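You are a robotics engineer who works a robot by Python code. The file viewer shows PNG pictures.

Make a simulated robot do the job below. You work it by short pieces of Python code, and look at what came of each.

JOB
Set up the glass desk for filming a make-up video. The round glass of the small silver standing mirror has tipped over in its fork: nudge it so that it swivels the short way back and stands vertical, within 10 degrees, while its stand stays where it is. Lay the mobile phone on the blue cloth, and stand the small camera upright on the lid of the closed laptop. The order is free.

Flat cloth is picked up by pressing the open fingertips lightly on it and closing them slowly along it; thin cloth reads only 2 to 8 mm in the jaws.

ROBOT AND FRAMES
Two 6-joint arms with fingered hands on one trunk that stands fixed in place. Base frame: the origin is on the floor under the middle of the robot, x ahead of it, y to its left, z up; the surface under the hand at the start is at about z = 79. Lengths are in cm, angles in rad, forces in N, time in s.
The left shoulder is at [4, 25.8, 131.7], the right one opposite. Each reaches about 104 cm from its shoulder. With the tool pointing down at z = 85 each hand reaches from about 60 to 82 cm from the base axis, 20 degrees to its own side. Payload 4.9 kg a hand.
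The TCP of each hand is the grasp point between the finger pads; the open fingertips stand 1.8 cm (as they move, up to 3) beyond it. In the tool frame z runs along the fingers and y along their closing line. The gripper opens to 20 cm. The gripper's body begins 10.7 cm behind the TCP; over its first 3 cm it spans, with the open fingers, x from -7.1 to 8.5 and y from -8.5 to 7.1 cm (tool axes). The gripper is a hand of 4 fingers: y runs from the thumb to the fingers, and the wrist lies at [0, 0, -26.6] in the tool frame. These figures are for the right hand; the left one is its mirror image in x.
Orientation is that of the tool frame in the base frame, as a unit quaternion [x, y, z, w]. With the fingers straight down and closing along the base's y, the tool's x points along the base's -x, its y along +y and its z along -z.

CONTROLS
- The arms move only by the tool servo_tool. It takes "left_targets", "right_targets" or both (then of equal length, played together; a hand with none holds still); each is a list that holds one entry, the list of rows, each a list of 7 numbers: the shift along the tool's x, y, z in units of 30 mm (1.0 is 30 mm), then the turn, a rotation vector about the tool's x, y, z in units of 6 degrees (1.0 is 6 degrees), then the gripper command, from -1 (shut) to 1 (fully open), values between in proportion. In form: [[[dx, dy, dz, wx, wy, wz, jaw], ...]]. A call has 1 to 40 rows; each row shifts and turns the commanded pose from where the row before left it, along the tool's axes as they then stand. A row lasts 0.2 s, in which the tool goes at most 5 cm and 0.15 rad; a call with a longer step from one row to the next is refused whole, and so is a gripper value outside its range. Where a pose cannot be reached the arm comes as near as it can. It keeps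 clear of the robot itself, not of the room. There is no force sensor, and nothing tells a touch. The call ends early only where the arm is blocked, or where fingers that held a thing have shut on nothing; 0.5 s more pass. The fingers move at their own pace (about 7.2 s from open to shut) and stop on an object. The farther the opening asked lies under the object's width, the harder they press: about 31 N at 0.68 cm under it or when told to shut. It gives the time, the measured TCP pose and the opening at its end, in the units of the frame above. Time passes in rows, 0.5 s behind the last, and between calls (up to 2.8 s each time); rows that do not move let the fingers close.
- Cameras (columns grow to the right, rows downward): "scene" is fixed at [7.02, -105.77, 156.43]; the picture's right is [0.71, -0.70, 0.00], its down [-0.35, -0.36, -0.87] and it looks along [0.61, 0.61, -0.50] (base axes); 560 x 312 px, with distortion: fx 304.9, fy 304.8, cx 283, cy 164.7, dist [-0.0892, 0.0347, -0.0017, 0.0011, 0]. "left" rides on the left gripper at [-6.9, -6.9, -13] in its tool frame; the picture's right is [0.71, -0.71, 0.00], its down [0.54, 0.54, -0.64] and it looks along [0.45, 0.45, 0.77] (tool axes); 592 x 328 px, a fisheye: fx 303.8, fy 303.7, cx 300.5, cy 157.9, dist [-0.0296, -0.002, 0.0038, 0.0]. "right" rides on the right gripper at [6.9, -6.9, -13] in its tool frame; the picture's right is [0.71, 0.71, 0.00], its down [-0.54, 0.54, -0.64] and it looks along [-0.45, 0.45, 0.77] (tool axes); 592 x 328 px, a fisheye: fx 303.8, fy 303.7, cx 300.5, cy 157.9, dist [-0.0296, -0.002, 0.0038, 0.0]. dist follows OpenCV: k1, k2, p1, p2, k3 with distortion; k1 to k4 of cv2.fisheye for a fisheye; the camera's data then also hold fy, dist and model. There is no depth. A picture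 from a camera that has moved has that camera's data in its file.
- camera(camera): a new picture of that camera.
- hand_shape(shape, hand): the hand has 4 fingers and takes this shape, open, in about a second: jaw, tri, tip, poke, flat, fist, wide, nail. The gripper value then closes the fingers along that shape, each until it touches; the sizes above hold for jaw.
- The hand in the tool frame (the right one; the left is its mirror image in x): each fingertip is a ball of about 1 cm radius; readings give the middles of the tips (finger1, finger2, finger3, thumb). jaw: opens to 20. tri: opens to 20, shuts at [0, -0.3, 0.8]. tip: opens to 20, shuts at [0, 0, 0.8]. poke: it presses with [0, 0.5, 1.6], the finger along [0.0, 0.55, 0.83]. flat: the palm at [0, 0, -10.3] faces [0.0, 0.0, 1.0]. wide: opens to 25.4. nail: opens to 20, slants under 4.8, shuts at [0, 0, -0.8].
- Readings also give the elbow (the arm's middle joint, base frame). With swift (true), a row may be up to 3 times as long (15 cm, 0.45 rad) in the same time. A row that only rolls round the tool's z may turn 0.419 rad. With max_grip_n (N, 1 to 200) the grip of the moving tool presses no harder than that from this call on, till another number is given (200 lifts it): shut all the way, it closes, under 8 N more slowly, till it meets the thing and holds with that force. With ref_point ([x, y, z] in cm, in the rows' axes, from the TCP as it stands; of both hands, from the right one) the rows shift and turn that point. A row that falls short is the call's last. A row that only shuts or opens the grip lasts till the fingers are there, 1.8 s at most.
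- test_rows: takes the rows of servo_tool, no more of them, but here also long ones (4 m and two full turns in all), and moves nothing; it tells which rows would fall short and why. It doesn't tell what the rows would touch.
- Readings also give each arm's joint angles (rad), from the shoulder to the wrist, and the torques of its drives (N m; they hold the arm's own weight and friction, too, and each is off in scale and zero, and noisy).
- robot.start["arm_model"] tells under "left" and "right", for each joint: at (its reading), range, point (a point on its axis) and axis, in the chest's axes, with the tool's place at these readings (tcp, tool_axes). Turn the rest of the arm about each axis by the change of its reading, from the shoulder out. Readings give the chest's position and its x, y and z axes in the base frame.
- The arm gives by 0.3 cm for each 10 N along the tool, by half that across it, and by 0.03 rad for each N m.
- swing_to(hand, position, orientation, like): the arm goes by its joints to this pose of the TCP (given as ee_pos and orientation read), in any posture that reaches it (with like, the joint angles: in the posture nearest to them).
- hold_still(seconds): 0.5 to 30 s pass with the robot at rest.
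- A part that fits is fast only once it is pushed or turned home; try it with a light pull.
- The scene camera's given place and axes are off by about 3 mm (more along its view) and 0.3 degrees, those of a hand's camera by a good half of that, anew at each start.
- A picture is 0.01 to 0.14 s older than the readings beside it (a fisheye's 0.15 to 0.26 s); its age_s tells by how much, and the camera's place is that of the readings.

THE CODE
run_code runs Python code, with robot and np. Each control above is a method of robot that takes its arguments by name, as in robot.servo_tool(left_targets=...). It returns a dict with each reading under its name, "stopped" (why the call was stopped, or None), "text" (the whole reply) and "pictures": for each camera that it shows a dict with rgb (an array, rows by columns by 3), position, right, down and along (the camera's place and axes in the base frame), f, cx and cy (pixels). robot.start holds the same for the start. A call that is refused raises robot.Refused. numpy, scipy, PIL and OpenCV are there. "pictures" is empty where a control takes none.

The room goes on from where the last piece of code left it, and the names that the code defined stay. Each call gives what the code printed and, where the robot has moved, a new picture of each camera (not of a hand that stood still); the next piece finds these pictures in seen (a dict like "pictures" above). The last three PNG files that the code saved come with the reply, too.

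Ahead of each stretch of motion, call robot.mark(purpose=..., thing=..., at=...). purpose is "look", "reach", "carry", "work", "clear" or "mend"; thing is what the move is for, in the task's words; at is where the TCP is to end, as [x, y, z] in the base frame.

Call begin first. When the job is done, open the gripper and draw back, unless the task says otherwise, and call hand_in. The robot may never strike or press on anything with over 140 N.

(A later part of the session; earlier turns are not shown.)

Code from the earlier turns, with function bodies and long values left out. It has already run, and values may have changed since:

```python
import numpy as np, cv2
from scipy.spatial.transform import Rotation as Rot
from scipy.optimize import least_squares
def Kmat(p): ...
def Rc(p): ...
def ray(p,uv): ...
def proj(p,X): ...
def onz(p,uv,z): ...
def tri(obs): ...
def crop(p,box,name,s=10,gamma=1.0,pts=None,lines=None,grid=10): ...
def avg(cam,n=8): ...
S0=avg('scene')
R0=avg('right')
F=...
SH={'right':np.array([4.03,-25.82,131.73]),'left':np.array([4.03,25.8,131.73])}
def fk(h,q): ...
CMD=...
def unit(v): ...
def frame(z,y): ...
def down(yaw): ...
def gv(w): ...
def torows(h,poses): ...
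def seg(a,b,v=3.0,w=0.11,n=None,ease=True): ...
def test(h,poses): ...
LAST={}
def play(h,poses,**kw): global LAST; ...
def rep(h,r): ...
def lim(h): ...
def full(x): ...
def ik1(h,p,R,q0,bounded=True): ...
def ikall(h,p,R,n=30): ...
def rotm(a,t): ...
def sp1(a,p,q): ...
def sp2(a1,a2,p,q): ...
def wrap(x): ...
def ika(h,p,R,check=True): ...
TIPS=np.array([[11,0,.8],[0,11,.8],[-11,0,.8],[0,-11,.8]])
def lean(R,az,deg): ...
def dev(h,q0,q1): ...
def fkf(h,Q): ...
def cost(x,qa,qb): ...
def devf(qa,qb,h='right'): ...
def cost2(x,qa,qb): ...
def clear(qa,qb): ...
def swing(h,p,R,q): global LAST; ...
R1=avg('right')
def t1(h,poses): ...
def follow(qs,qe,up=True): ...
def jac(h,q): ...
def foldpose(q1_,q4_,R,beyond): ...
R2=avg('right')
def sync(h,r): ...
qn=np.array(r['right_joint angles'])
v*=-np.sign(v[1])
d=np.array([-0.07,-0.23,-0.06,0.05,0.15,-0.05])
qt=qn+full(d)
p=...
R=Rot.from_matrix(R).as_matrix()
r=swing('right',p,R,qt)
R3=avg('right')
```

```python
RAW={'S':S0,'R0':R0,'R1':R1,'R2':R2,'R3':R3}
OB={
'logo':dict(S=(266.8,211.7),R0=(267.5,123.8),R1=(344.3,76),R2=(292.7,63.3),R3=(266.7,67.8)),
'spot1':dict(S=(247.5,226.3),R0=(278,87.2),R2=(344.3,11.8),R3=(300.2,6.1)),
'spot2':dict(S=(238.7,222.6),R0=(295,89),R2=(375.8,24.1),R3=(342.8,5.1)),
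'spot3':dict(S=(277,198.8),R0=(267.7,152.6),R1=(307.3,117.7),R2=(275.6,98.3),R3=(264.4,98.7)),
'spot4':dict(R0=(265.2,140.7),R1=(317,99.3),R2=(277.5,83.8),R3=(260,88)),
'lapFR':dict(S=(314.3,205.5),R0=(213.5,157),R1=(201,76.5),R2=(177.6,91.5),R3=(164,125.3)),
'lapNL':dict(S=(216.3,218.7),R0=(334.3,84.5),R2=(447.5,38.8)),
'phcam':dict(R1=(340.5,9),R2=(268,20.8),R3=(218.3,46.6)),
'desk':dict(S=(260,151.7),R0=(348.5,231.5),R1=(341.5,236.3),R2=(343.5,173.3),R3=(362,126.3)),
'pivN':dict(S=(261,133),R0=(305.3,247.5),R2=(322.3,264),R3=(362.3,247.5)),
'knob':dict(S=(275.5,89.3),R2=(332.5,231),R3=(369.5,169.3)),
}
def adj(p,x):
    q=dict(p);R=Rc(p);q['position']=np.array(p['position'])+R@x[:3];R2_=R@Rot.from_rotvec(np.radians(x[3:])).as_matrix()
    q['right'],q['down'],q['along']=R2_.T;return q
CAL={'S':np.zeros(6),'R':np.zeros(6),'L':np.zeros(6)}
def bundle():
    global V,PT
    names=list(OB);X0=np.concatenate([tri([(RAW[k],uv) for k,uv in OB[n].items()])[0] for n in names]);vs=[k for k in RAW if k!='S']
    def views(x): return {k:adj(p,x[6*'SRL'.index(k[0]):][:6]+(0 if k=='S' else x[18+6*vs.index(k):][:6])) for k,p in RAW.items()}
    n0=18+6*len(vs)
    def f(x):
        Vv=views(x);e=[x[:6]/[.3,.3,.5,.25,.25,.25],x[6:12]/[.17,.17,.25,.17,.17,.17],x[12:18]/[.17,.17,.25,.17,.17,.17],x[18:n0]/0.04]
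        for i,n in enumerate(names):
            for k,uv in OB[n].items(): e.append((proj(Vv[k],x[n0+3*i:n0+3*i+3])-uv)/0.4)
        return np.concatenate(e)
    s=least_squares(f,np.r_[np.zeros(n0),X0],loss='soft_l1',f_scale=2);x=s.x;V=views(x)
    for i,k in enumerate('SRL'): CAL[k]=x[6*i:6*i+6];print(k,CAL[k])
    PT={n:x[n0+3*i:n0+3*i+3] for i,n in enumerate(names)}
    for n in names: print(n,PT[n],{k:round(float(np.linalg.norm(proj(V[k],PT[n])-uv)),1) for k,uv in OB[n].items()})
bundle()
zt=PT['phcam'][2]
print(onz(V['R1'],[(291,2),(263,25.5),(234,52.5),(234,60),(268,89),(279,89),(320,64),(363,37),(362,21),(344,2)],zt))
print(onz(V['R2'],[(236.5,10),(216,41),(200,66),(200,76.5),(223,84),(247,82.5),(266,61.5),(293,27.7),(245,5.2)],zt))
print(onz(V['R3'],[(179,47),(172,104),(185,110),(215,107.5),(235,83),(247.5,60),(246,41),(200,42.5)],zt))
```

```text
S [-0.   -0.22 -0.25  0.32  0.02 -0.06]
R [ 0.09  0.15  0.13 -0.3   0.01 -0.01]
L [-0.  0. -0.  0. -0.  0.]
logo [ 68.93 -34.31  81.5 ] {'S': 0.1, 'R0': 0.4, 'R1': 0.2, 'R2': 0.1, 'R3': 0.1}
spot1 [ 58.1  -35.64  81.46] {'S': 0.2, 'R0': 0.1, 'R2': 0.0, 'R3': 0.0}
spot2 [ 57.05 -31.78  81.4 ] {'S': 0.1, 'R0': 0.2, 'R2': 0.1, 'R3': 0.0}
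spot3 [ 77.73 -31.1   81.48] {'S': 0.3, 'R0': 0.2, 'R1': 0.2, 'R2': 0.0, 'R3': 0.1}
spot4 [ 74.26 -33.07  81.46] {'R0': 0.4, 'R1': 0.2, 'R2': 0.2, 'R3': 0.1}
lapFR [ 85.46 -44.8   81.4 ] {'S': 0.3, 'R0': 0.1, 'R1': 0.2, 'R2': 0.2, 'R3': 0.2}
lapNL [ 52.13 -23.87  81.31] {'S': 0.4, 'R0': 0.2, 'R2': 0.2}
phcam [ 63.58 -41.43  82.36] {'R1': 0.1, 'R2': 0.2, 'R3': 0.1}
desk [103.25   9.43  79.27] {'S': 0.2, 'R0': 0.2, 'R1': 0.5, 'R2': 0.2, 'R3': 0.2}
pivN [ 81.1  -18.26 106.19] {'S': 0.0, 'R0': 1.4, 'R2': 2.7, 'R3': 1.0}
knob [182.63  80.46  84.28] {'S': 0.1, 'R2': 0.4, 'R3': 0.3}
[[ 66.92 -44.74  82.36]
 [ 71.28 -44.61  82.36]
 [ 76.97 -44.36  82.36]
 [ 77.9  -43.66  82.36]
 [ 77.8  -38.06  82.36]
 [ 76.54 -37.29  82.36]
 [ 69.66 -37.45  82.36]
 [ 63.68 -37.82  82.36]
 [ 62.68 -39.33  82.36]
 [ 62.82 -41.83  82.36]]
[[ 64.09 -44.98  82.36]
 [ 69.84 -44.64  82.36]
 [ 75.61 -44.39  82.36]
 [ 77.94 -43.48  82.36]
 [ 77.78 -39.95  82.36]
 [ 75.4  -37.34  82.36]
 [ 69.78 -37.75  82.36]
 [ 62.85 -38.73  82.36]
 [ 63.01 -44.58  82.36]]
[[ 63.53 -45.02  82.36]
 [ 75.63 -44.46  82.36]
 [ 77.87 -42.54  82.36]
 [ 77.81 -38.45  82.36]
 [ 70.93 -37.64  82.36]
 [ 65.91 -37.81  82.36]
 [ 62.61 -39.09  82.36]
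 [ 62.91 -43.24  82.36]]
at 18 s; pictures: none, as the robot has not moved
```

```python
def play(h,poses,**kw):
    global LAST
    for i in range(0,len(poses),40):
        ch=poses[i:i+40]
        r=robot.servo_tool(**{h+'_targets':[torows(h,ch)]},**kw)
        CMD[h]=[np.array(ch[-1][0],float),ch[-1][1],ch[-1][2]];LAST=r
        ex=[l for l in r['text'].split('\n') if not l.startswith(('left_','right_','chest','time_s'))]
        if ex: print('NOTE',ex)
        if r['stopped'] or any('out of reach' in l for l in ex): print('STOPPED',r['stopped']);rep(h,r);sync(h,r);return r
    rep(h,r);return r
def track(h,poses,q):
    out=[]
    for p,R,g in poses:
        Q=ika(h,p,R,False)
        if not Q: out.append(np.full(7,np.nan));continue
        q=min(Q,key=lambda a:np.linalg.norm(a-q));out.append(q)
    return np.array(out)
PH=np.array([70.3,-41.15]);RP=down(2.7)
path=seg(CMD['right'],([*PH,84.6],RP,gv(17.5)),n=14)
path=[(p+[0,0,3.5*np.sin(np.pi*((i+1)/14)**1.6)],R,g) for i,(p,R,g) in enumerate(path)]
print(track('right',path,np.array(LAST['right_joint angles'])));print([round((p+TIPS@R.T)[:,2].min(),1) for p,R,g in path]);t=t1('right',path);print(t)
if t.startswith('every'):
    robot.mark(purpose='reach',thing='mobile phone',at=[70.3,-41.15,83.25])
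    r=play('right',path)
```

```text
[[-0.21  1.24  0.    1.88  1.86 -1.   -0.81]
 [-0.1   1.11  0.    1.85  1.8  -1.22 -0.75]
 [ 0.01  0.99  0.    1.81  1.76 -1.42 -0.7 ]
 [ 0.11  0.88  0.    1.77  1.72 -1.62 -0.66]
 [ 0.21  0.77  0.    1.71  1.69 -1.81 -0.63]
 [ 0.3   0.68  0.    1.65  1.65 -1.98 -0.61]
 [ 0.38  0.59  0.    1.58  1.6  -2.12 -0.6 ]
 [ 0.46  0.52  0.    1.51  1.54 -2.23 -0.61]
 [ 0.53  0.45  0.    1.43  1.47 -2.3  -0.64]
 [ 0.59  0.39  0.    1.34  1.37 -2.34 -0.7 ]
 [ 0.64  0.34  0.    1.25  1.26 -2.33 -0.77]
 [ 0.68  0.3   0.    1.16  1.15 -2.29 -0.85]
 [ 0.72  0.27  0.    1.07  1.04 -2.24 -0.93]
 [ 0.75  0.25  0.    0.98  0.94 -2.17 -1.  ]]
[np.float64(86.6), np.float64(86.7), np.float64(87.0), np.float64(87.2), np.float64(87.6), np.float64(87.9), np.float64(88.1), np.float64(88.2), np.float64(88.1), np.float64(87.8), np.float64(87.2), np.float64(86.3), np.float64(85.1), np.float64(83.8)]
every row is in reach
NOTE ["right joints allow a turn about the tool's z of: [4.014, -1.92]"]
t 21.8 right [70.4, -41.04, 84.63] err [0.1  0.11 0.03] rot err [-0.    0.11 -0.29] w 17.43
 tips [[9.68, 0.0, 0.73], [-0.1, 9.67, 0.8], [-9.71, 0.01, 0.84], [-0.04, -9.71, 0.83]]
 q [0.756, 0.246, 0.0, 0.974, 0.939, -2.171, -0.997] tau [30.09, 6.37, -0.4, 13.31, -0.17, 0.07, 0.15] elbow [31.24, -34.89, 107.78]
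at 22 s; pictures: scene, right
```

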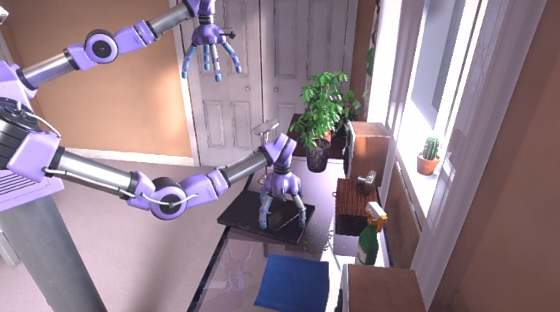

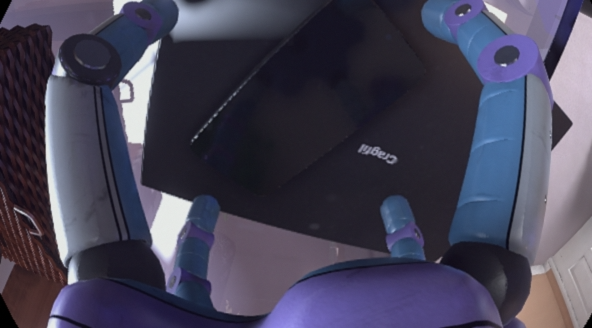

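```python
R4=avg('right');RAW['R4']=R4;p4=adj(R4,CAL['R'])
def rect(c,yaw,l,w,z):
    a=np.radians(yaw);ex=np.array([np.cos(a),np.sin(a)]);ey=np.array([-np.sin(a),np.cos(a)]);C=[c+ex*l/2*i+ey*w/2*j for i,j in((1,1),(1,-1),(-1,-1),(-1,1),(1,1))]
    return np.array([[*(C[k]+(C[k+1]-C[k])*s),z] for k in range(4) for s in np.linspace(0,1,8)])
def tipsw(h,r): return np.array(r[h+'_ee_pos'])+np.array(r[h+'_fingertips'])@Rot.from_quat(r[h+'_orientation']).as_matrix().T
crop(p4,(120,0,480,250),'a.png',5,0.55,pts=list(PT.values())[:8]+list(tipsw('right',r)),lines=[rect(PH,2.7,15.1,7.1,82.36)],grid=20)
print(tipsw('right',r))
```

```text
right noise 2.6996306117569455
[[ 60.73 -41.45  83.92]
 [ 70.09 -31.37  83.83]
 [ 80.1  -40.62  83.77]
 [ 70.85 -50.74  83.8 ]]
at 22 s; pictures: a.png
```

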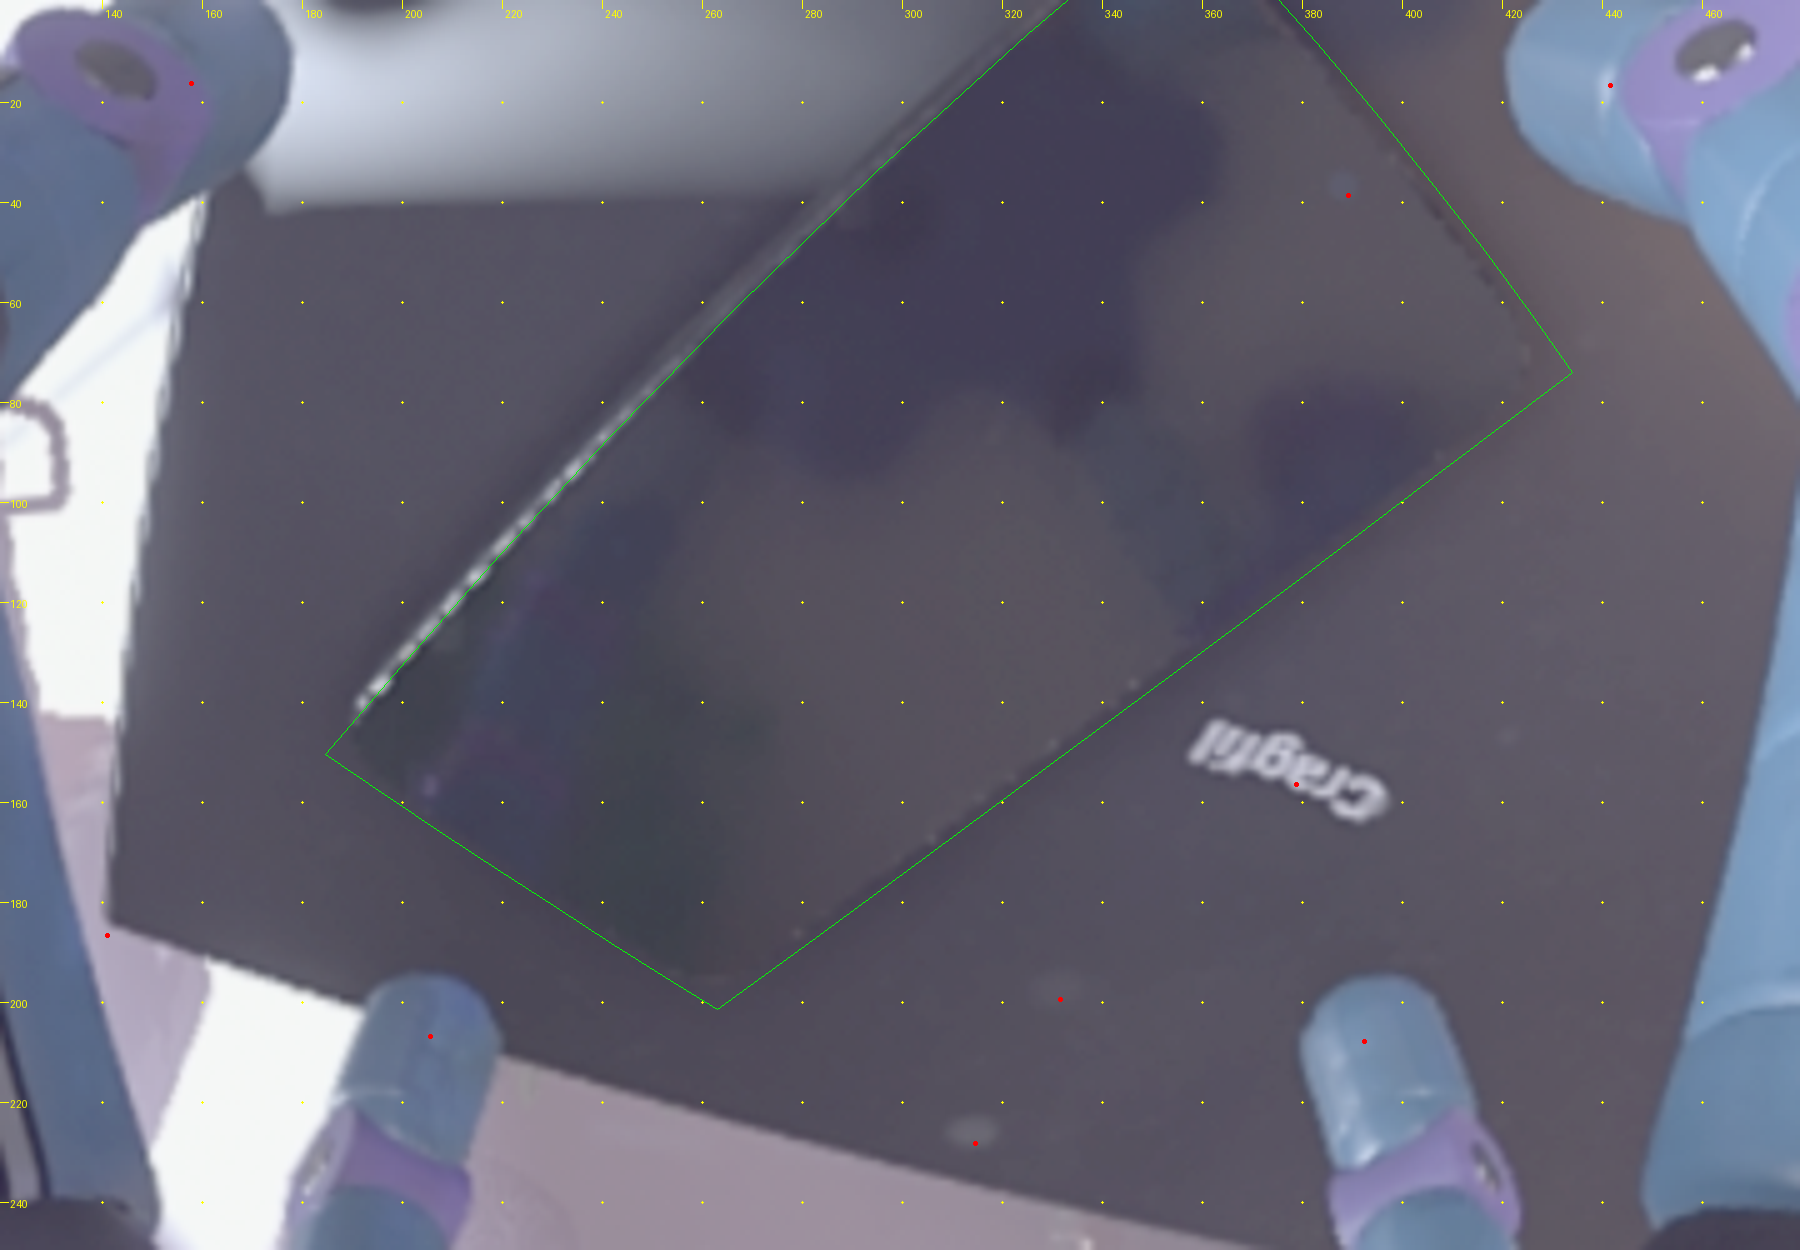

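```python
OB['logo']['R4']=(377,154);OB['spot3']['R4']=(313.7,225.8);OB['spot4']['R4']=(330.7,197.3);OB['lapFR']['R4']=(140,183.7);OB['phcam']['R4']=(388.2,36.6)
bundle()
print(onz(V['R4'],[(300,26),(230,97),(195,136.5),(205,163),(250,193),(279,186),(346,136.5),(407,91),(417,55),(385,15)],PT['phcam'][2]))
for k,(a,b) in F.items():
    if k[:3] in('box','len','cam','clo','mba'): X,e=tri([(V['S'],a),(V['R0'],b)]);print(k,X,e,np.linalg.norm(X-SH['right']))
```

```text
S [-0.03 -0.25 -0.45  0.27  0.05 -0.07]
R [ 0.13  0.23 -0.07 -0.16 -0.04 -0.13]
L [ 0. -0.  0.  0.  0.  0.]
logo [ 68.9  -34.4   81.42] {'S': 0.1, 'R0': 0.5, 'R1': 0.1, 'R2': 0.1, 'R3': 0.3, 'R4': 0.2}
spot1 [ 57.97 -35.76  81.47] {'S': 0.2, 'R0': 0.0, 'R2': 0.0, 'R3': 0.0}
spot2 [ 56.91 -31.9   81.4 ] {'S': 0.0, 'R0': 0.2, 'R2': 0.1, 'R3': 0.1}
spot3 [ 77.67 -31.21  81.44] {'S': 0.3, 'R0': 0.2, 'R1': 0.3, 'R2': 0.1, 'R3': 0.1, 'R4': 0.2}
spot4 [ 74.18 -33.18  81.44] {'R0': 0.4, 'R1': 0.2, 'R2': 0.2, 'R3': 0.1, 'R4': 0.1}
lapFR [ 85.42 -44.98  81.39] {'S': 0.4, 'R0': 0.2, 'R1': 0.4, 'R2': 0.4, 'R3': 0.1, 'R4': 0.4}
lapNL [ 51.99 -23.99  81.31] {'S': 0.5, 'R0': 0.2, 'R2': 0.2}
phcam [ 63.47 -41.55  82.38] {'R1': 0.2, 'R2': 0.3, 'R3': 0.1, 'R4': 0.3}
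desk [103.28   9.45  79.07] {'S': 0.3, 'R0': 0.1, 'R1': 0.5, 'R2': 0.2, 'R3': 0.2}
pivN [ 81.04 -18.28 106.16] {'S': 0.1, 'R0': 1.4, 'R2': 2.6, 'R3': 1.1}
knob [183.63  81.35  83.7 ] {'S': 0.1, 'R2': 0.4, 'R3': 0.3}
[[ 66.69 -45.    82.38]
 [ 72.56 -44.68  82.38]
 [ 76.54 -44.47  82.38]
 [ 77.92 -42.61  82.38]
 [ 77.77 -38.45  82.38]
 [ 75.6  -37.52  82.38]
 [ 69.32 -37.8   82.38]
 [ 64.48 -38.    82.38]
 [ 62.74 -39.6   82.38]
 [ 62.88 -42.63  82.38]]
mbase [ 86.01 -14.41  79.64] [array([-0.1,  0.1]), array([-0.1,  0.3])] 97.79451362157835
box near-left top [ 79.02 -60.08  89.59] [array([ 0.2, -0.4]), array([ 0.2, -0.6])] 92.58870423851866
box near-left bot [ 79.86 -59.6   79.46] [array([-0.,  0.]), array([-0. ,  0.1])] 98.10006812074401
box far-left top [ 97.78 -46.3   89.56] [array([ 0., -0.]), array([ 0., -0.])] 104.81604931242045
lens [ 97.88 -55.58  94.2 ] [array([ 0.1, -0.1]), array([ 0.1, -0.2])] 105.36097678353168
camtop near front [ 95.22 -60.16  95.4 ] [array([-0.1,  0.1]), array([-0.1,  0.2])] 103.99333781358273
cloth far-left [ 55.61 -49.77  79.42] [array([-0.6,  0.5]), array([-0.6,  0.9])] 77.2673393645237
cloth far-right [ 67.35 -66.35  79.22] [array([-0.2,  0.2]), array([-0.1,  0.3])] 91.69968991781496
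at 22 s; pictures: none, as the robot has not moved
```

```python
robot.mark(purpose='reach',thing='mobile phone',at=[70.3,-41.3,83.25])
RP=down(2.9);g=gv(17.5);P=np.array([70.24,-41.35,83.25])
r=play('right',[([70.27,-41.25,84.0],RP,g),(P+[0,0,.25],RP,g),(P,RP,g),(P,RP,-1),(P,RP,-1),(P,RP,-1)],max_grip_n=12)
print(tipsw('right',r))
```

```text
NOTE ["right joints allow a turn about the tool's z of: [4.014, -1.92]"]
t 28.3 right [70.29, -41.28, 83.3] err [0.05 0.07 0.05] rot err [-0.01  0.23  0.08] w 12.31
 tips [[8.11, -0.14, 0.79], [0.03, 3.9, 0.67], [-8.62, -0.17, 0.81], [0.01, -7.28, 0.81]]
 q [0.749, 0.248, 0.0, 0.949, 0.913, -2.124, -1.037] tau [29.22, 5.21, -0.32, 11.82, 0.04, 0.16, 0.15] elbow [30.98, -35.0, 107.79]
[[ 62.2  -41.84  82.54]
 [ 70.05 -37.39  82.63]
 [ 78.9  -41.    82.46]
 [ 70.66 -48.55  82.49]]
at 28 s; pictures: scene, right
```

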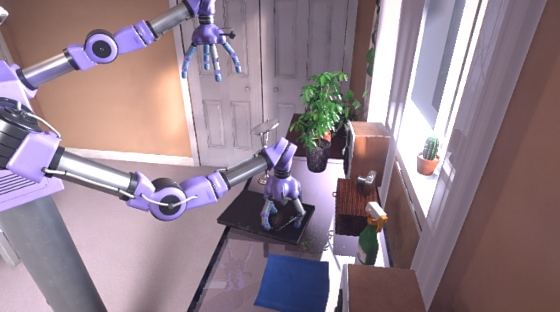

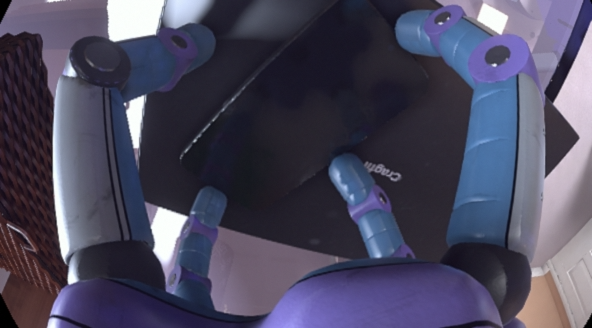

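```python
p5=adj(avg('right'),CAL['R'])
crop(p5,(120,0,480,250),'a.png',5,0.55,pts=list(tipsw('right',r)),lines=[rect(np.array([70.3,-41.28]),2.9,15.1,7.1,82.38)],grid=20)
print(r['text'])
```

```text
right noise 2.2831780110877826
time_s: 28.3
left_ee_pos: [73.67, 2.68, 129.44]
left_orientation: [0.186, 0.983, -0.001, 0.001]
left_grip_width: 19.98
left_shape: jaw
left_fingertips: [[-11.02, -0.01, 0.76], [0.02, 11.07, 0.81], [10.94, 0.08, 0.79], [0.05, -11.03, 0.82]]
left_joint angles: [1.778, -0.307, 0.0, 0.237, 2.084, 2.676, -2.742]
left_joint torques: [35.31, 2.11, 1.32, 10.56, -0.57, -0.05, 0.37]
left_elbow: [38.2, 14.29, 142.15]
right_ee_pos: [70.29, -41.28, 83.3]
right_orientation: [-0.026, 1.0, 0.0, -0.002]
right_grip_width: 12.31
right_shape: jaw
right_fingertips: [[8.11, -0.14, 0.79], [0.03, 3.9, 0.67], [-8.62, -0.17, 0.81], [0.01, -7.28, 0.81]]
right_joint angles: [0.749, 0.248, 0.0, 0.949, 0.913, -2.124, -1.037]
right_joint torques: [29.22, 5.21, -0.32, 11.82, 0.04, 0.16, 0.15]
right_elbow: [30.98, -35.0, 107.79]
right joints allow a turn about the tool's z of: [4.014, -1.92]
chest position: [0.02, -0.01, 131.73]
chest axes: [[1.0, -0.0001, 0.0001], [0.0001, 1.0, 0.0], [-0.0001, 0.0, 1.0]]
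at 31 s; pictures: a.png
```

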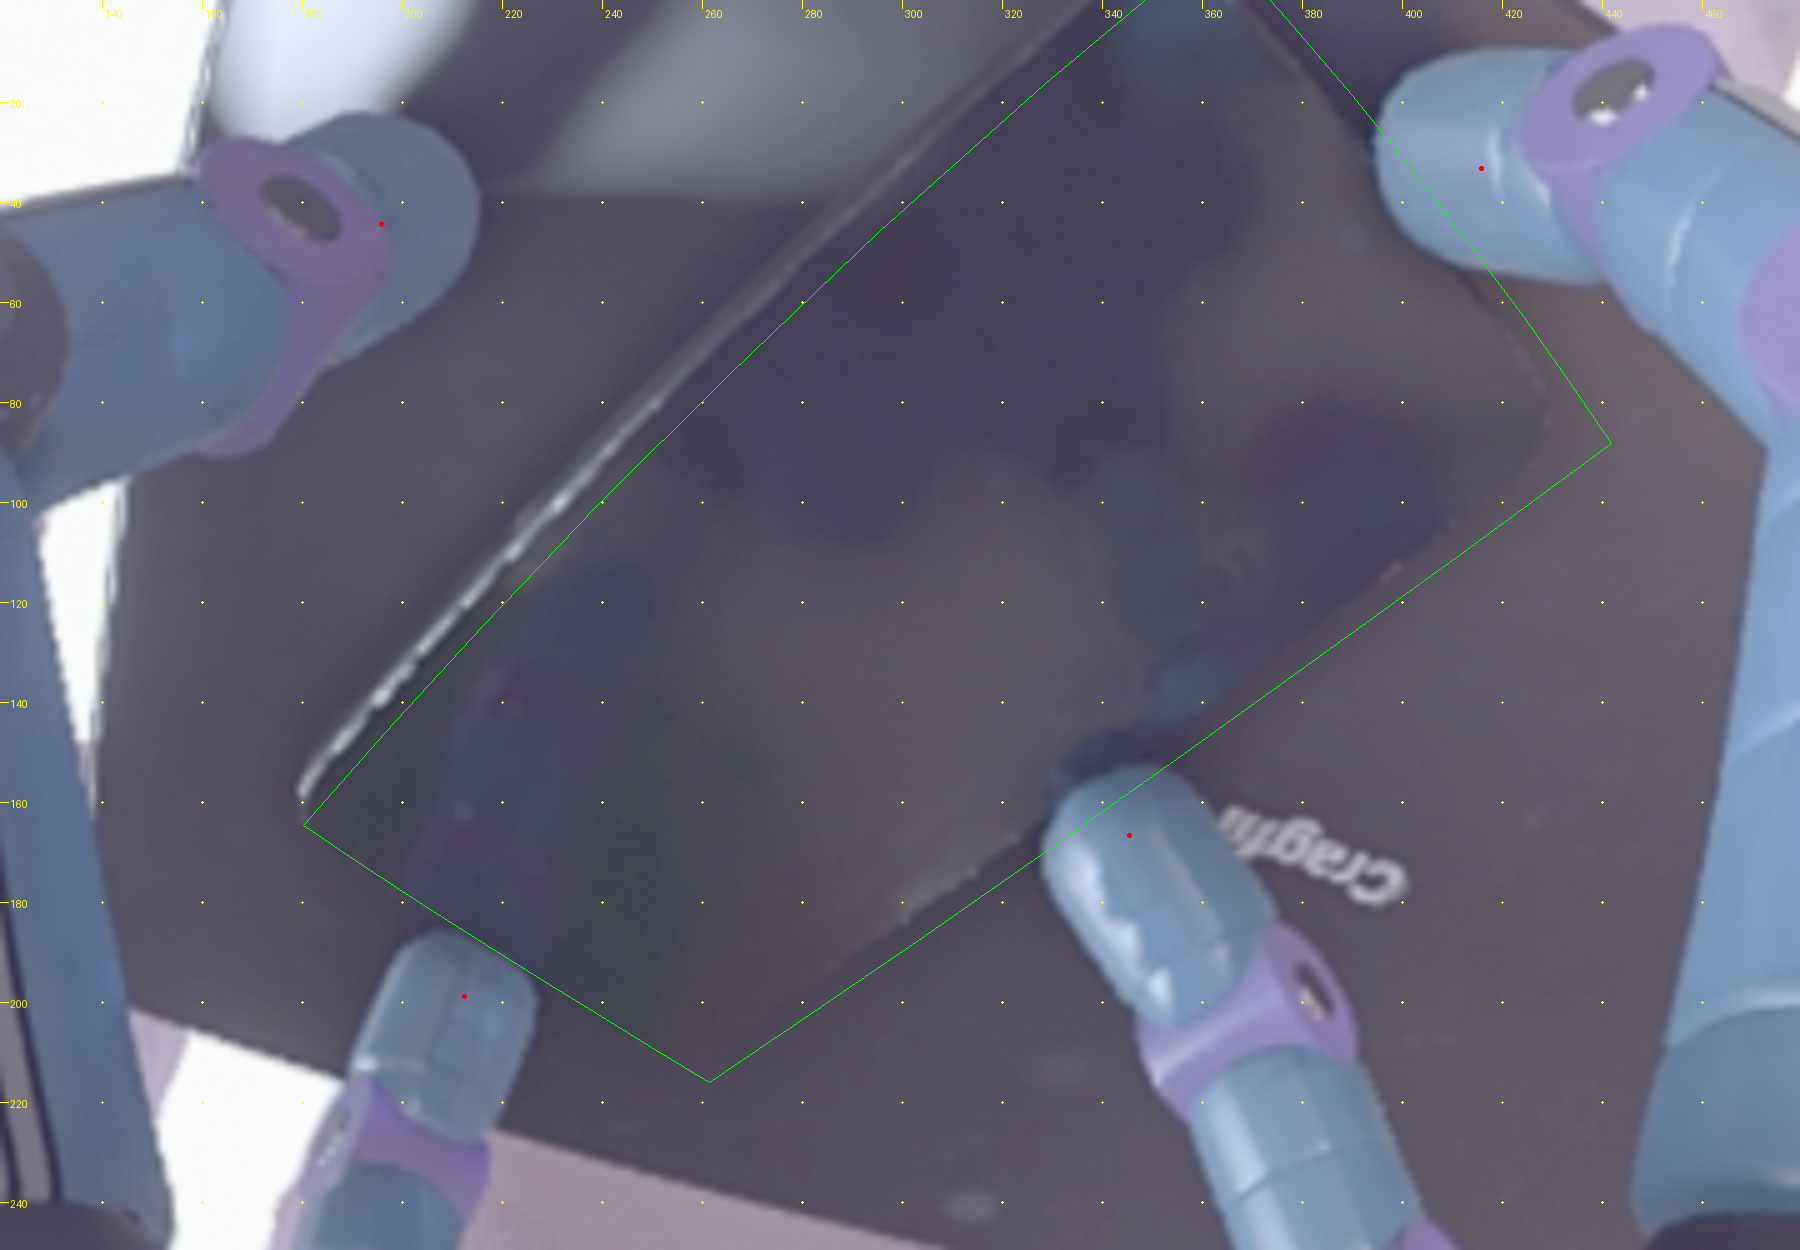

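```python
robot.mark(purpose='carry',thing='mobile phone',at=[53.3,-63,81.4])
r=play('right',[(P+[0,0,z],RP,-1) for z in (0.1,0.2,0.3,0.45,0.6,0.8,1.0,1.3,1.6)])
print(tipsw('right',r))
p5=adj(avg('right'),CAL['R'])
crop(p5,(120,0,480,250),'a.png',5,0.55,pts=list(tipsw('right',r)),lines=[rect(np.array([70.3,-41.28]),2.9,15.1,7.1,82.38+1.6)],grid=20)
```

```text
NOTE ["right joints allow a turn about the tool's z of: [4.014, -1.92]"]
t 33.2 right [70.0, -41.42, 84.93] err [-0.24 -0.07  0.08] rot err [-0.    0.11  0.08] w 10.05
 tips [[7.04, 0.05, 0.91], [-0.01, 2.16, 0.05], [-7.64, 0.06, 0.8], [0.07, -5.69, 0.71]]
 q [0.745, 0.255, 0.0, 0.993, 0.956, -2.183, -0.997] tau [31.91, 6.56, -0.31, 13.4, -0.2, -0.01, 0.14] elbow [31.13, -34.92, 107.39]
[[ 62.97 -41.74  84.03]
 [ 69.9  -39.26  84.88]
 [ 77.62 -40.96  84.11]
 [ 70.22 -47.11  84.22]]
right noise 3.5346131748691985
at 34 s; pictures: scene, right, a.png
```

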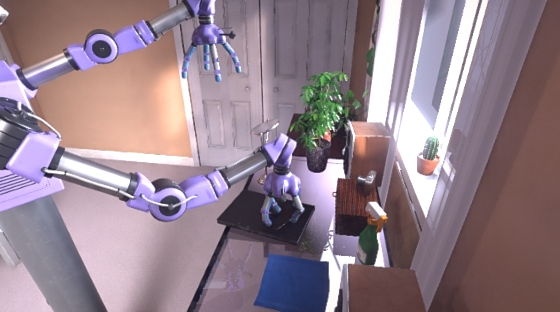

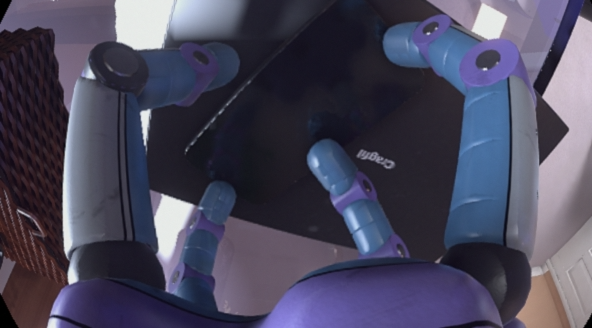

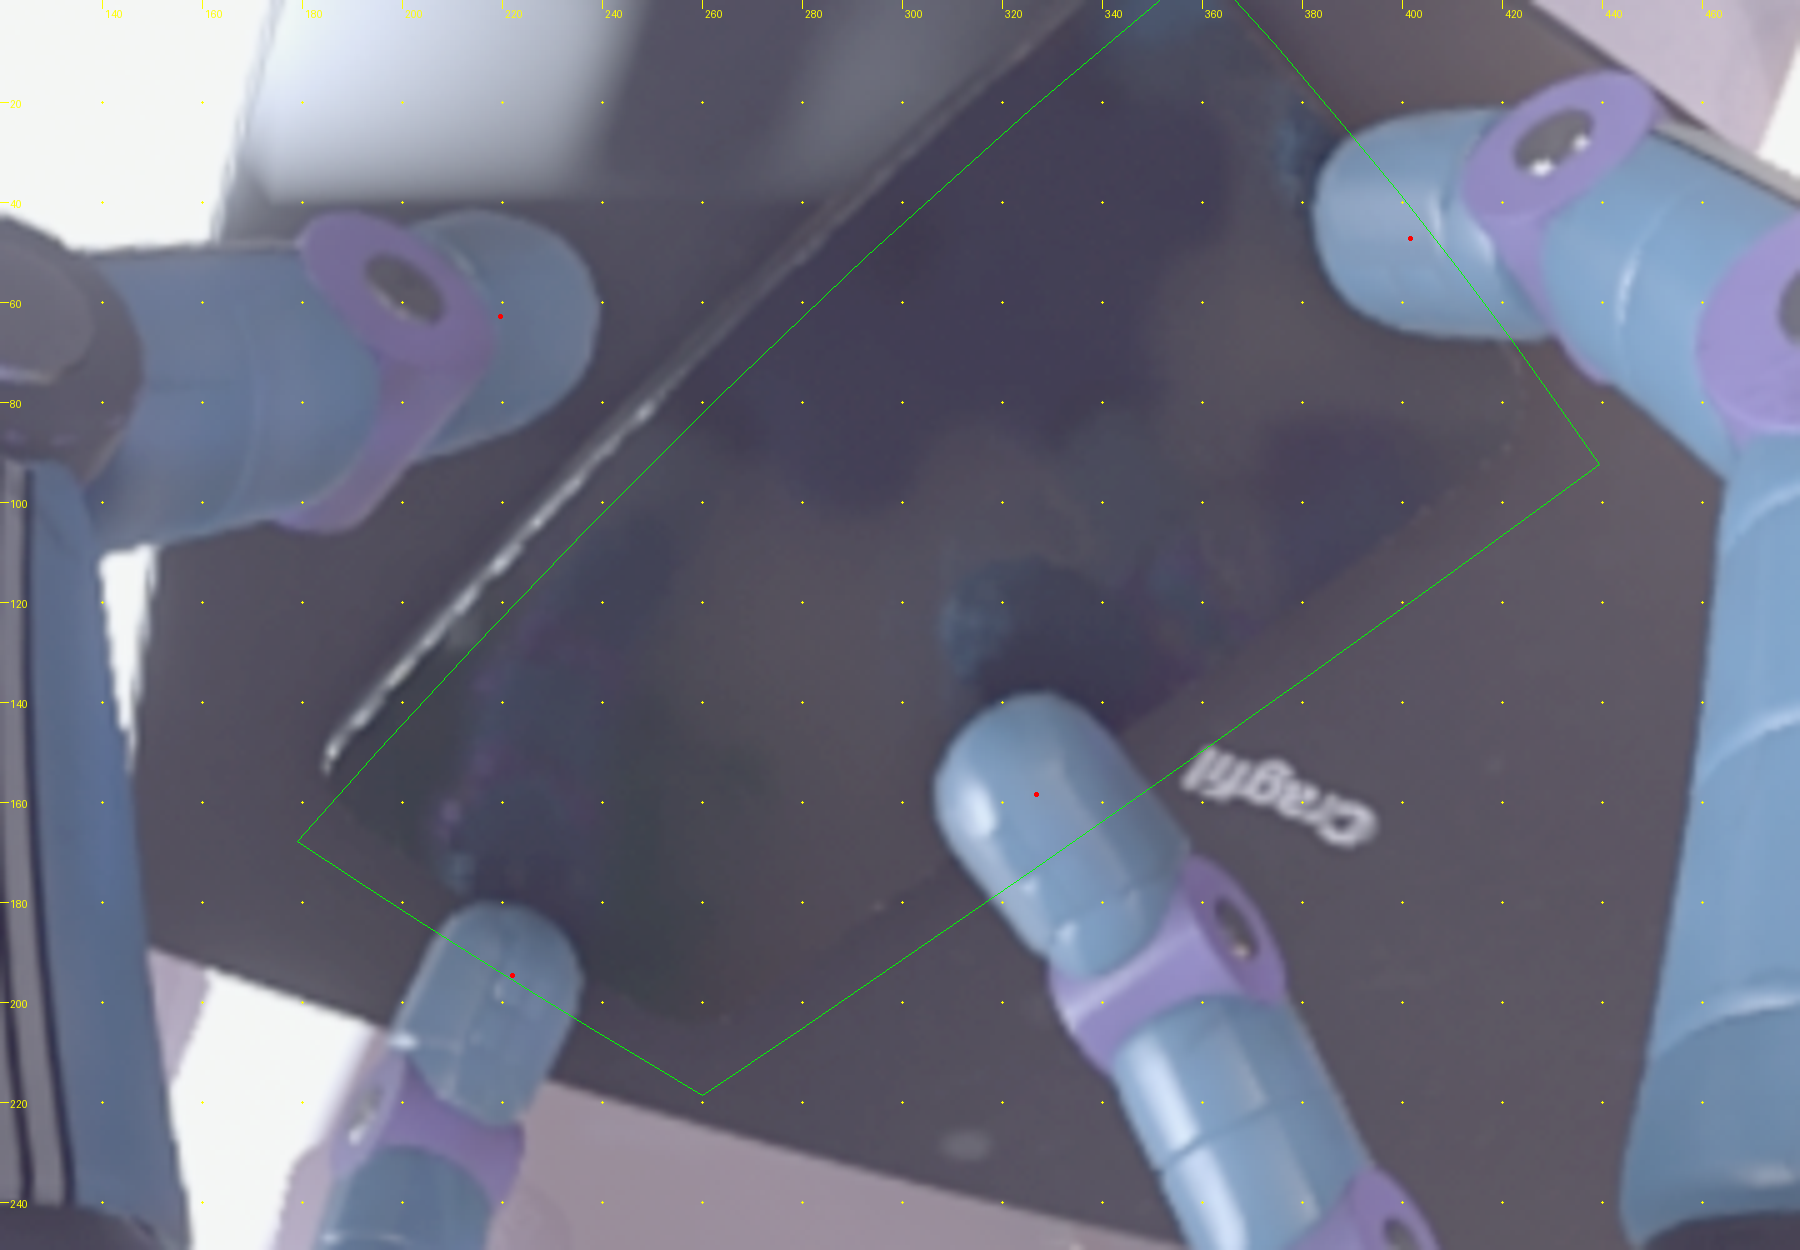

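```python
print(onz(p5,[(248.7,81.5),(212,121),(186,149),(300,31),(295,181),(405,101),(421,70),(240,198)],82.38))
robot.mark(purpose='mend',thing='mobile phone',at=[70.45,-41.65,83.25])
r=play('right',[([70.4,-41.6,85.9],RP,gv(12))])
r=robot.hand_shape(shape='tip',hand='right');CMD['right'][2]=1.0;rep('right',r)
g=gv(9)
r=play('right',[([70.45,-41.7,z],RP,g) for z in np.linspace(85.8,84.2,18)])
print(tipsw('right',r))
p5=adj(avg('right'),CAL['R'])
crop(p5,(120,0,480,250),'a.png',5,0.55,pts=list(tipsw('right',r)),lines=[rect(np.array([70.4,-41.68]),2.9,15.1,7.1,82.38)],grid=20)
```

```text
[[ 70.78 -44.93  82.38]
 [ 74.5  -44.71  82.38]
 [ 77.73 -44.61  82.38]
 [ 66.62 -45.18  82.38]
 [ 74.13 -37.37  82.38]
 [ 64.61 -37.84  82.38]
 [ 62.7  -39.01  82.38]
 [ 78.57 -38.84  82.38]]
NOTE ["right joints allow a turn about the tool's z of: [3.84, -1.92]"]
t 34.5 right [70.38, -41.71, 85.78] err [-0.02 -0.11 -0.12] rot err [-0.12  0.11  0.08] w 11.73
 tips [[7.27, 0.0, 0.91], [0.04, 5.9, 0.89], [-7.7, 0.06, 0.9], [0.02, -6.74, 0.81]]
 q [0.761, 0.258, 0.0, 0.991, 0.97, -2.208, -0.986] tau [31.21, 5.87, -0.37, 13.64, -0.12, 0.08, 0.18] elbow [31.28, -35.2, 107.99]
t 35.5 right [70.43, -41.79, 85.87] err [ 0.03 -0.19 -0.03] rot err [-0.    0.11  0.08] w 19.49
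 tips [[13.96, 0.03, -0.88], [-0.04, 10.85, 1.0], [-14.05, -0.07, -0.84], [-0.03, -10.9, 0.79]]
 q [0.763, 0.258, 0.0, 0.991, 0.97, -2.21, -0.984] tau [30.14, 6.44, -0.39, 12.95, -0.13, 0.01, 0.18] elbow [31.12, -35.72, 107.64]
NOTE ["right joints allow a turn about the tool's z of: [4.014, -1.92]"]
t 39.3 right [70.5, -41.62, 84.31] err [0.05 0.08 0.11] rot err [-0.    0.11  0.08] w 9.03
 tips [[14.57, 0.06, -1.34], [-0.04, 5.54, 0.84], [-14.58, 0.01, -1.36], [-0.02, -5.54, 0.82]]
 q [0.759, 0.253, 0.0, 0.956, 0.93, -2.149, -1.025] tau [29.94, 5.89, -0.34, 13.28, -0.17, 0.07, 0.16] elbow [31.13, -35.32, 107.79]
[[ 55.95 -42.32  85.68]
 [ 70.25 -36.09  83.47]
 [ 85.06 -40.85  85.64]
 [ 70.81 -47.15  83.49]]
right noise 4.432143738586448
at 39 s; pictures: scene, right, a.png
```

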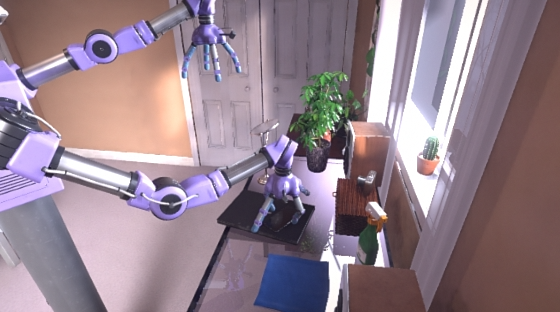

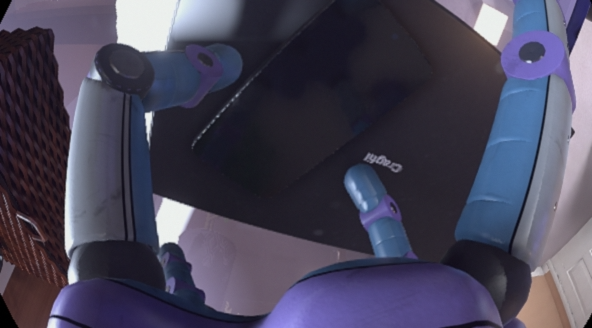

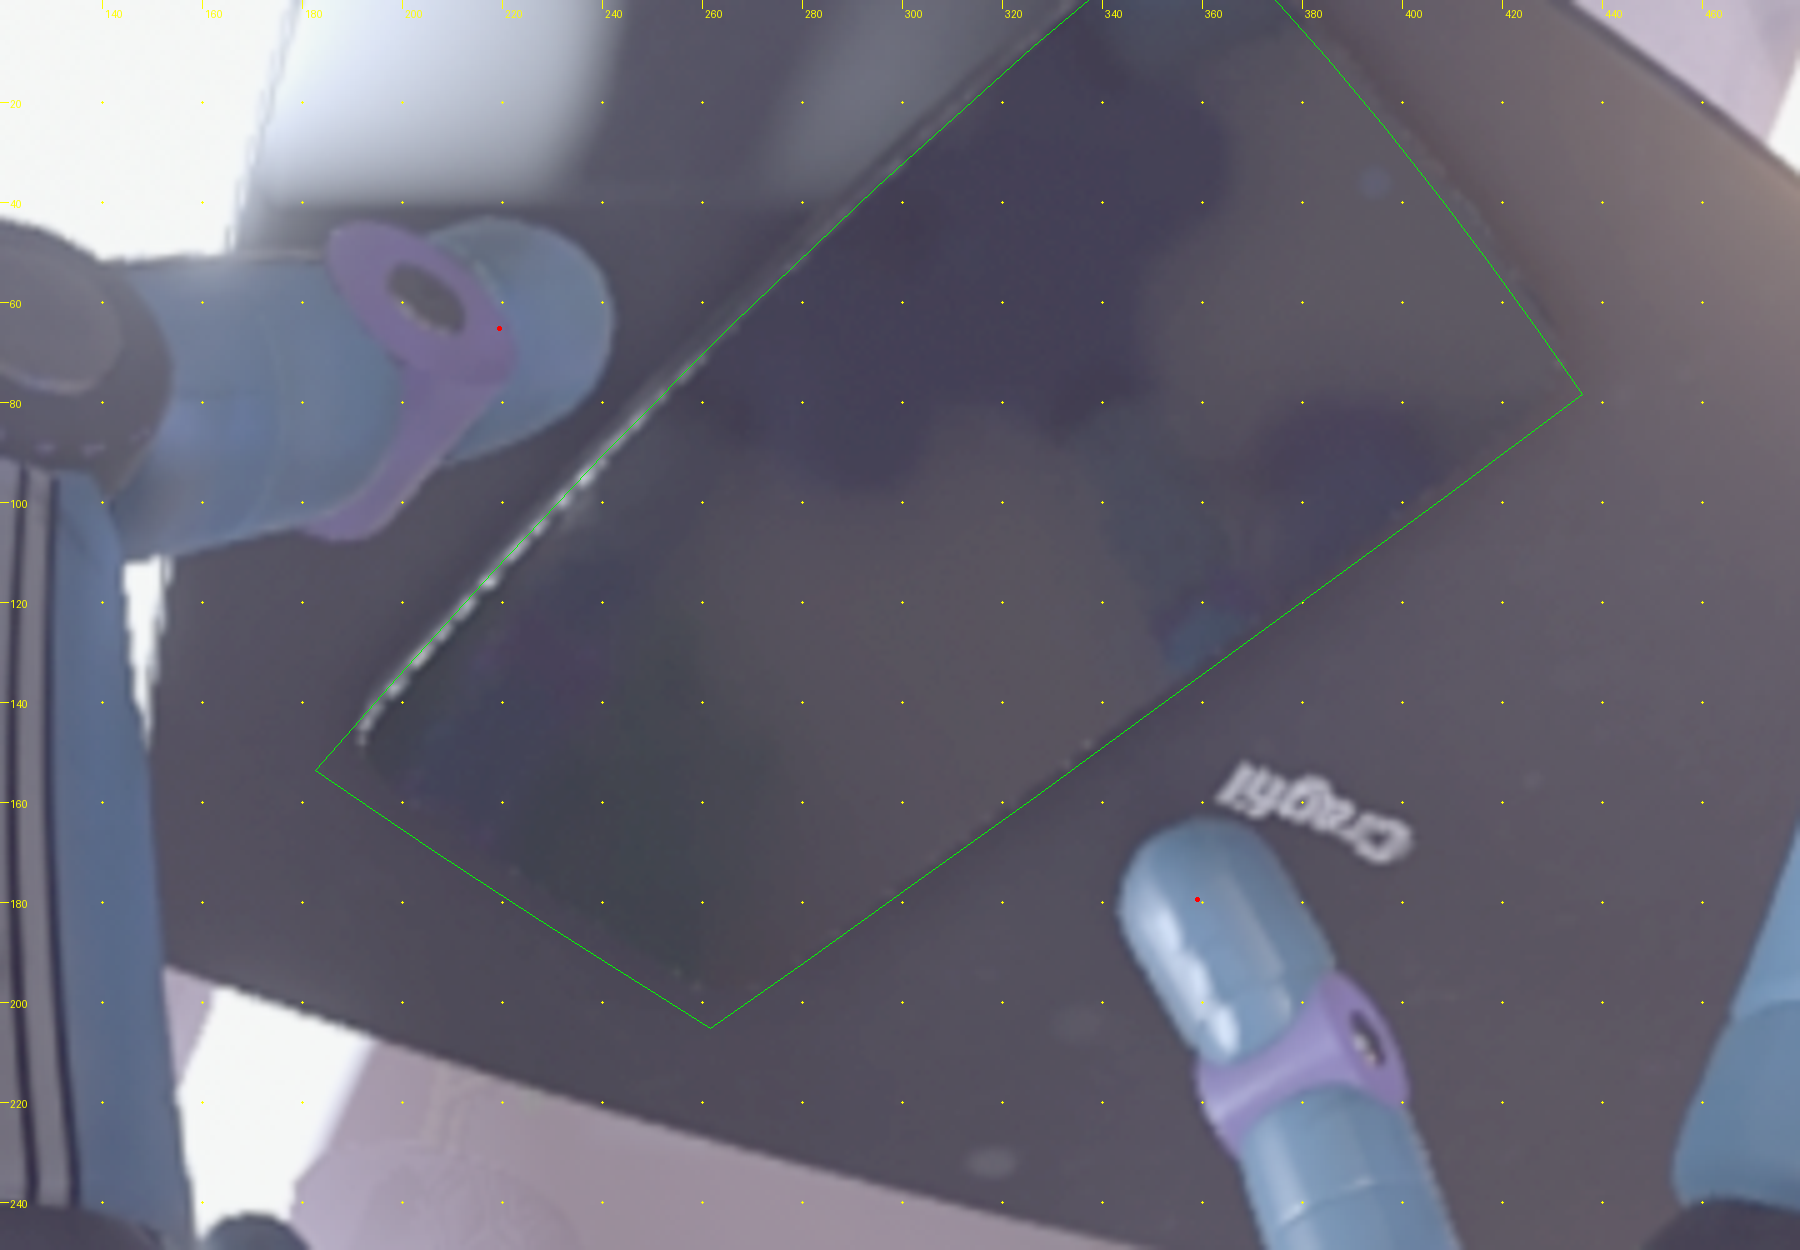

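```python
P=np.array([70.27,-41.72,83.05])
r=play('right',[(P+[0,0,z],RP,g) for z in (0.7,0.35,0.12,0)])
print(tipsw('right',r),fk('right',r['right_joint angles'])[0])
```

```text
NOTE ["right joints allow a turn about the tool's z of: [4.014, -1.92]"]
t 40.2 right [70.37, -41.59, 83.14] err [0.1  0.13 0.09] rot err [-0.    0.11  0.19] w 9.06
 tips [[14.57, 0.06, -1.34], [-0.04, 5.54, 0.84], [-14.58, 0.01, -1.36], [-0.02, -5.54, 0.82]]
 q [0.749, 0.253, 0.0, 0.948, 0.915, -2.121, -1.044] tau [28.65, 6.51, -0.4, 11.61, -0.23, -0.03, 0.17] elbow [30.97, -35.18, 107.48]
[[ 55.82 -42.32  84.51]
 [ 70.11 -36.06  82.3 ]
 [ 84.93 -40.79  84.47]
 [ 70.69 -47.12  82.32]] [ 70.27 -41.63  83.28]
at 40 s; pictures: scene, right
```

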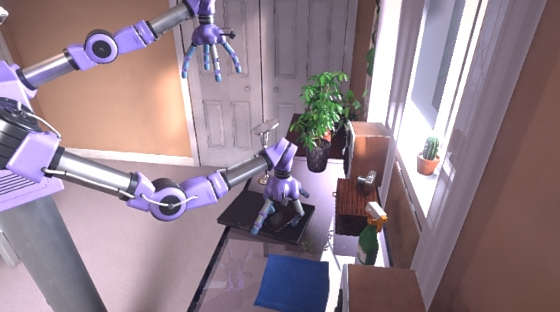

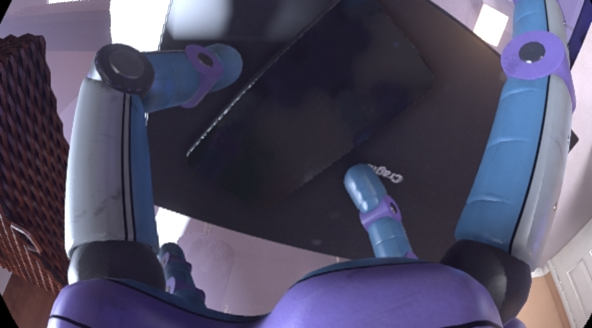

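```python
for i in range(3):
    P=P-[0,0,0.18]
    r=play('right',[(P,RP,g)]);print(fk('right',r['right_joint angles'])[0])
    T=np.array(r['right_fingertips'])
    if np.abs(T[1]-[-0.04,5.54,0.84]).max()>0.025 or np.abs(T[3]-[-0.02,-5.54,0.82]).max()>0.025 or r['right_ee_pos'][2]-P[2]>0.2: break
```

```text
NOTE ["right joints allow a turn about the tool's z of: [4.014, -1.92]"]
t 40.7 right [70.36, -41.62, 83.09] err [0.09 0.1  0.22] rot err [0.34 0.01 0.19] w 9.12
 tips [[14.57, 0.06, -1.34], [-0.04, 5.54, 0.84], [-14.58, 0.01, -1.36], [-0.02, -5.54, 0.82]]
 q [0.749, 0.255, 0.0, 0.946, 0.92, -2.115, -1.047] tau [26.57, 6.44, -0.38, 10.55, -0.37, -0.11, 0.18] elbow [30.97, -35.18, 107.48]
[ 70.34 -41.59  83.23]
at 41 s; pictures: scene
```

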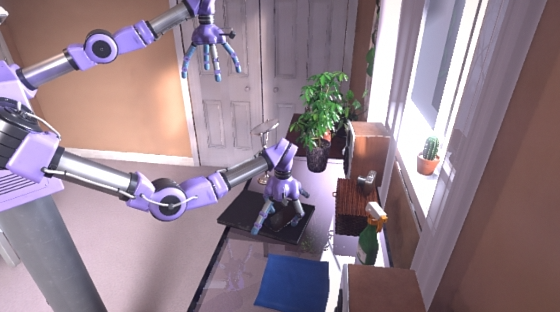

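```python
P=P+[0,0,0.06]
r=play('right',[(P,RP,-1),(P,RP,-1),(P,RP,-1)],max_grip_n=18)
print(tipsw('right',r),fk('right',r['right_joint angles'])[0])
```

```text
NOTE ["right joints allow a turn about the tool's z of: [4.014, -1.92]"]
t 43.1 right [70.32, -41.76, 83.01] err [ 0.05 -0.04  0.08] rot err [-0.12  0.11  0.19] w 7.3
 tips [[12.16, 0.0, 0.36], [0.02, 4.36, 0.66], [-12.29, -0.04, 0.32], [-0.02, -4.09, 0.68]]
 q [0.747, 0.255, 0.0, 0.948, 0.911, -2.114, -1.047] tau [27.29, 5.62, -0.33, 11.27, 0.02, -0.01, 0.19] elbow [30.89, -35.17, 107.16]
[[ 58.18 -42.42  82.67]
 [ 70.06 -37.41  82.34]
 [ 82.59 -41.14  82.66]
 [ 70.56 -45.84  82.34]] [ 70.28 -41.8   83.17]
at 43 s; pictures: scene, right
```

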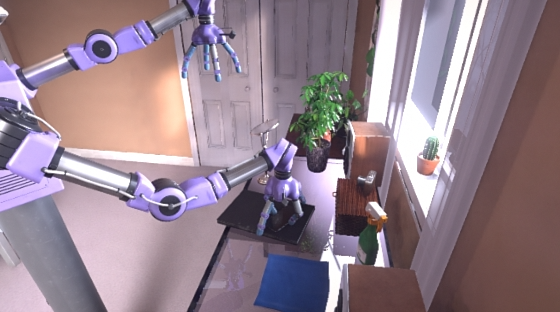

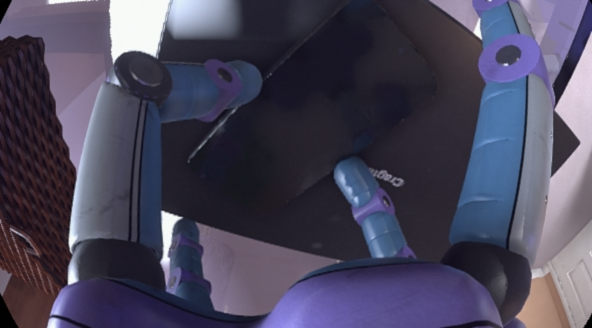

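```python
pb=adj(avg('right',4),CAL['R'])
robot.mark(purpose='carry',thing='mobile phone',at=[53.3,-63,81.2])
r=play('right',[(P+[0,0,z],RP,-1) for z in (0.1,0.25,0.45,0.7,1.0,1.4,1.9,2.4)])
print(tipsw('right',r))
p5=adj(avg('right'),CAL['R'])
crop(pb,(120,0,480,250),'b.png',4,0.55,lines=[rect(np.array([70.3,-41.68]),2.9,15.1,7.1,82.38)],grid=20)
crop(p5,(120,0,480,250),'a.png',4,0.55,pts=list(tipsw('right',r)),lines=[rect(np.array([70.3,-41.68]),2.9,15.1,7.1,82.38+2.4)],grid=20)
```

```text
right noise 3.6534384802397333
NOTE ["right joints allow a turn about the tool's z of: [3.84, -1.92]", 'stopped in row 8 (right hand): the held thing left the tool; the commanded pose is now the measured one']
STOPPED stopped in row 8 (right hand): the held thing left the tool; the commanded pose is now the measured one
t 45.1 right [70.2, -41.65, 85.26] err [-0.07  0.07 -0.07] rot err [-0.11 -0.    0.19] w 4.47
 tips [[14.52, -0.05, -1.21], [-0.02, 3.38, 0.79], [-14.58, 0.0, -1.29], [-0.02, -3.11, 0.72]]
 q [0.75, 0.258, 0.0, 0.995, 0.965, -2.196, -0.993] tau [30.86, 6.33, -0.37, 12.8, -0.01, -0.06, 0.22] elbow [31.21, -35.28, 107.31]
[[ 55.7  -42.48  86.47]
 [ 70.04 -38.28  84.46]
 [ 84.76 -40.86  86.55]
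 [ 70.39 -44.76  84.55]]
right noise 5.094474923006026
at 46 s; pictures: scene, right, b.png, a.png
```

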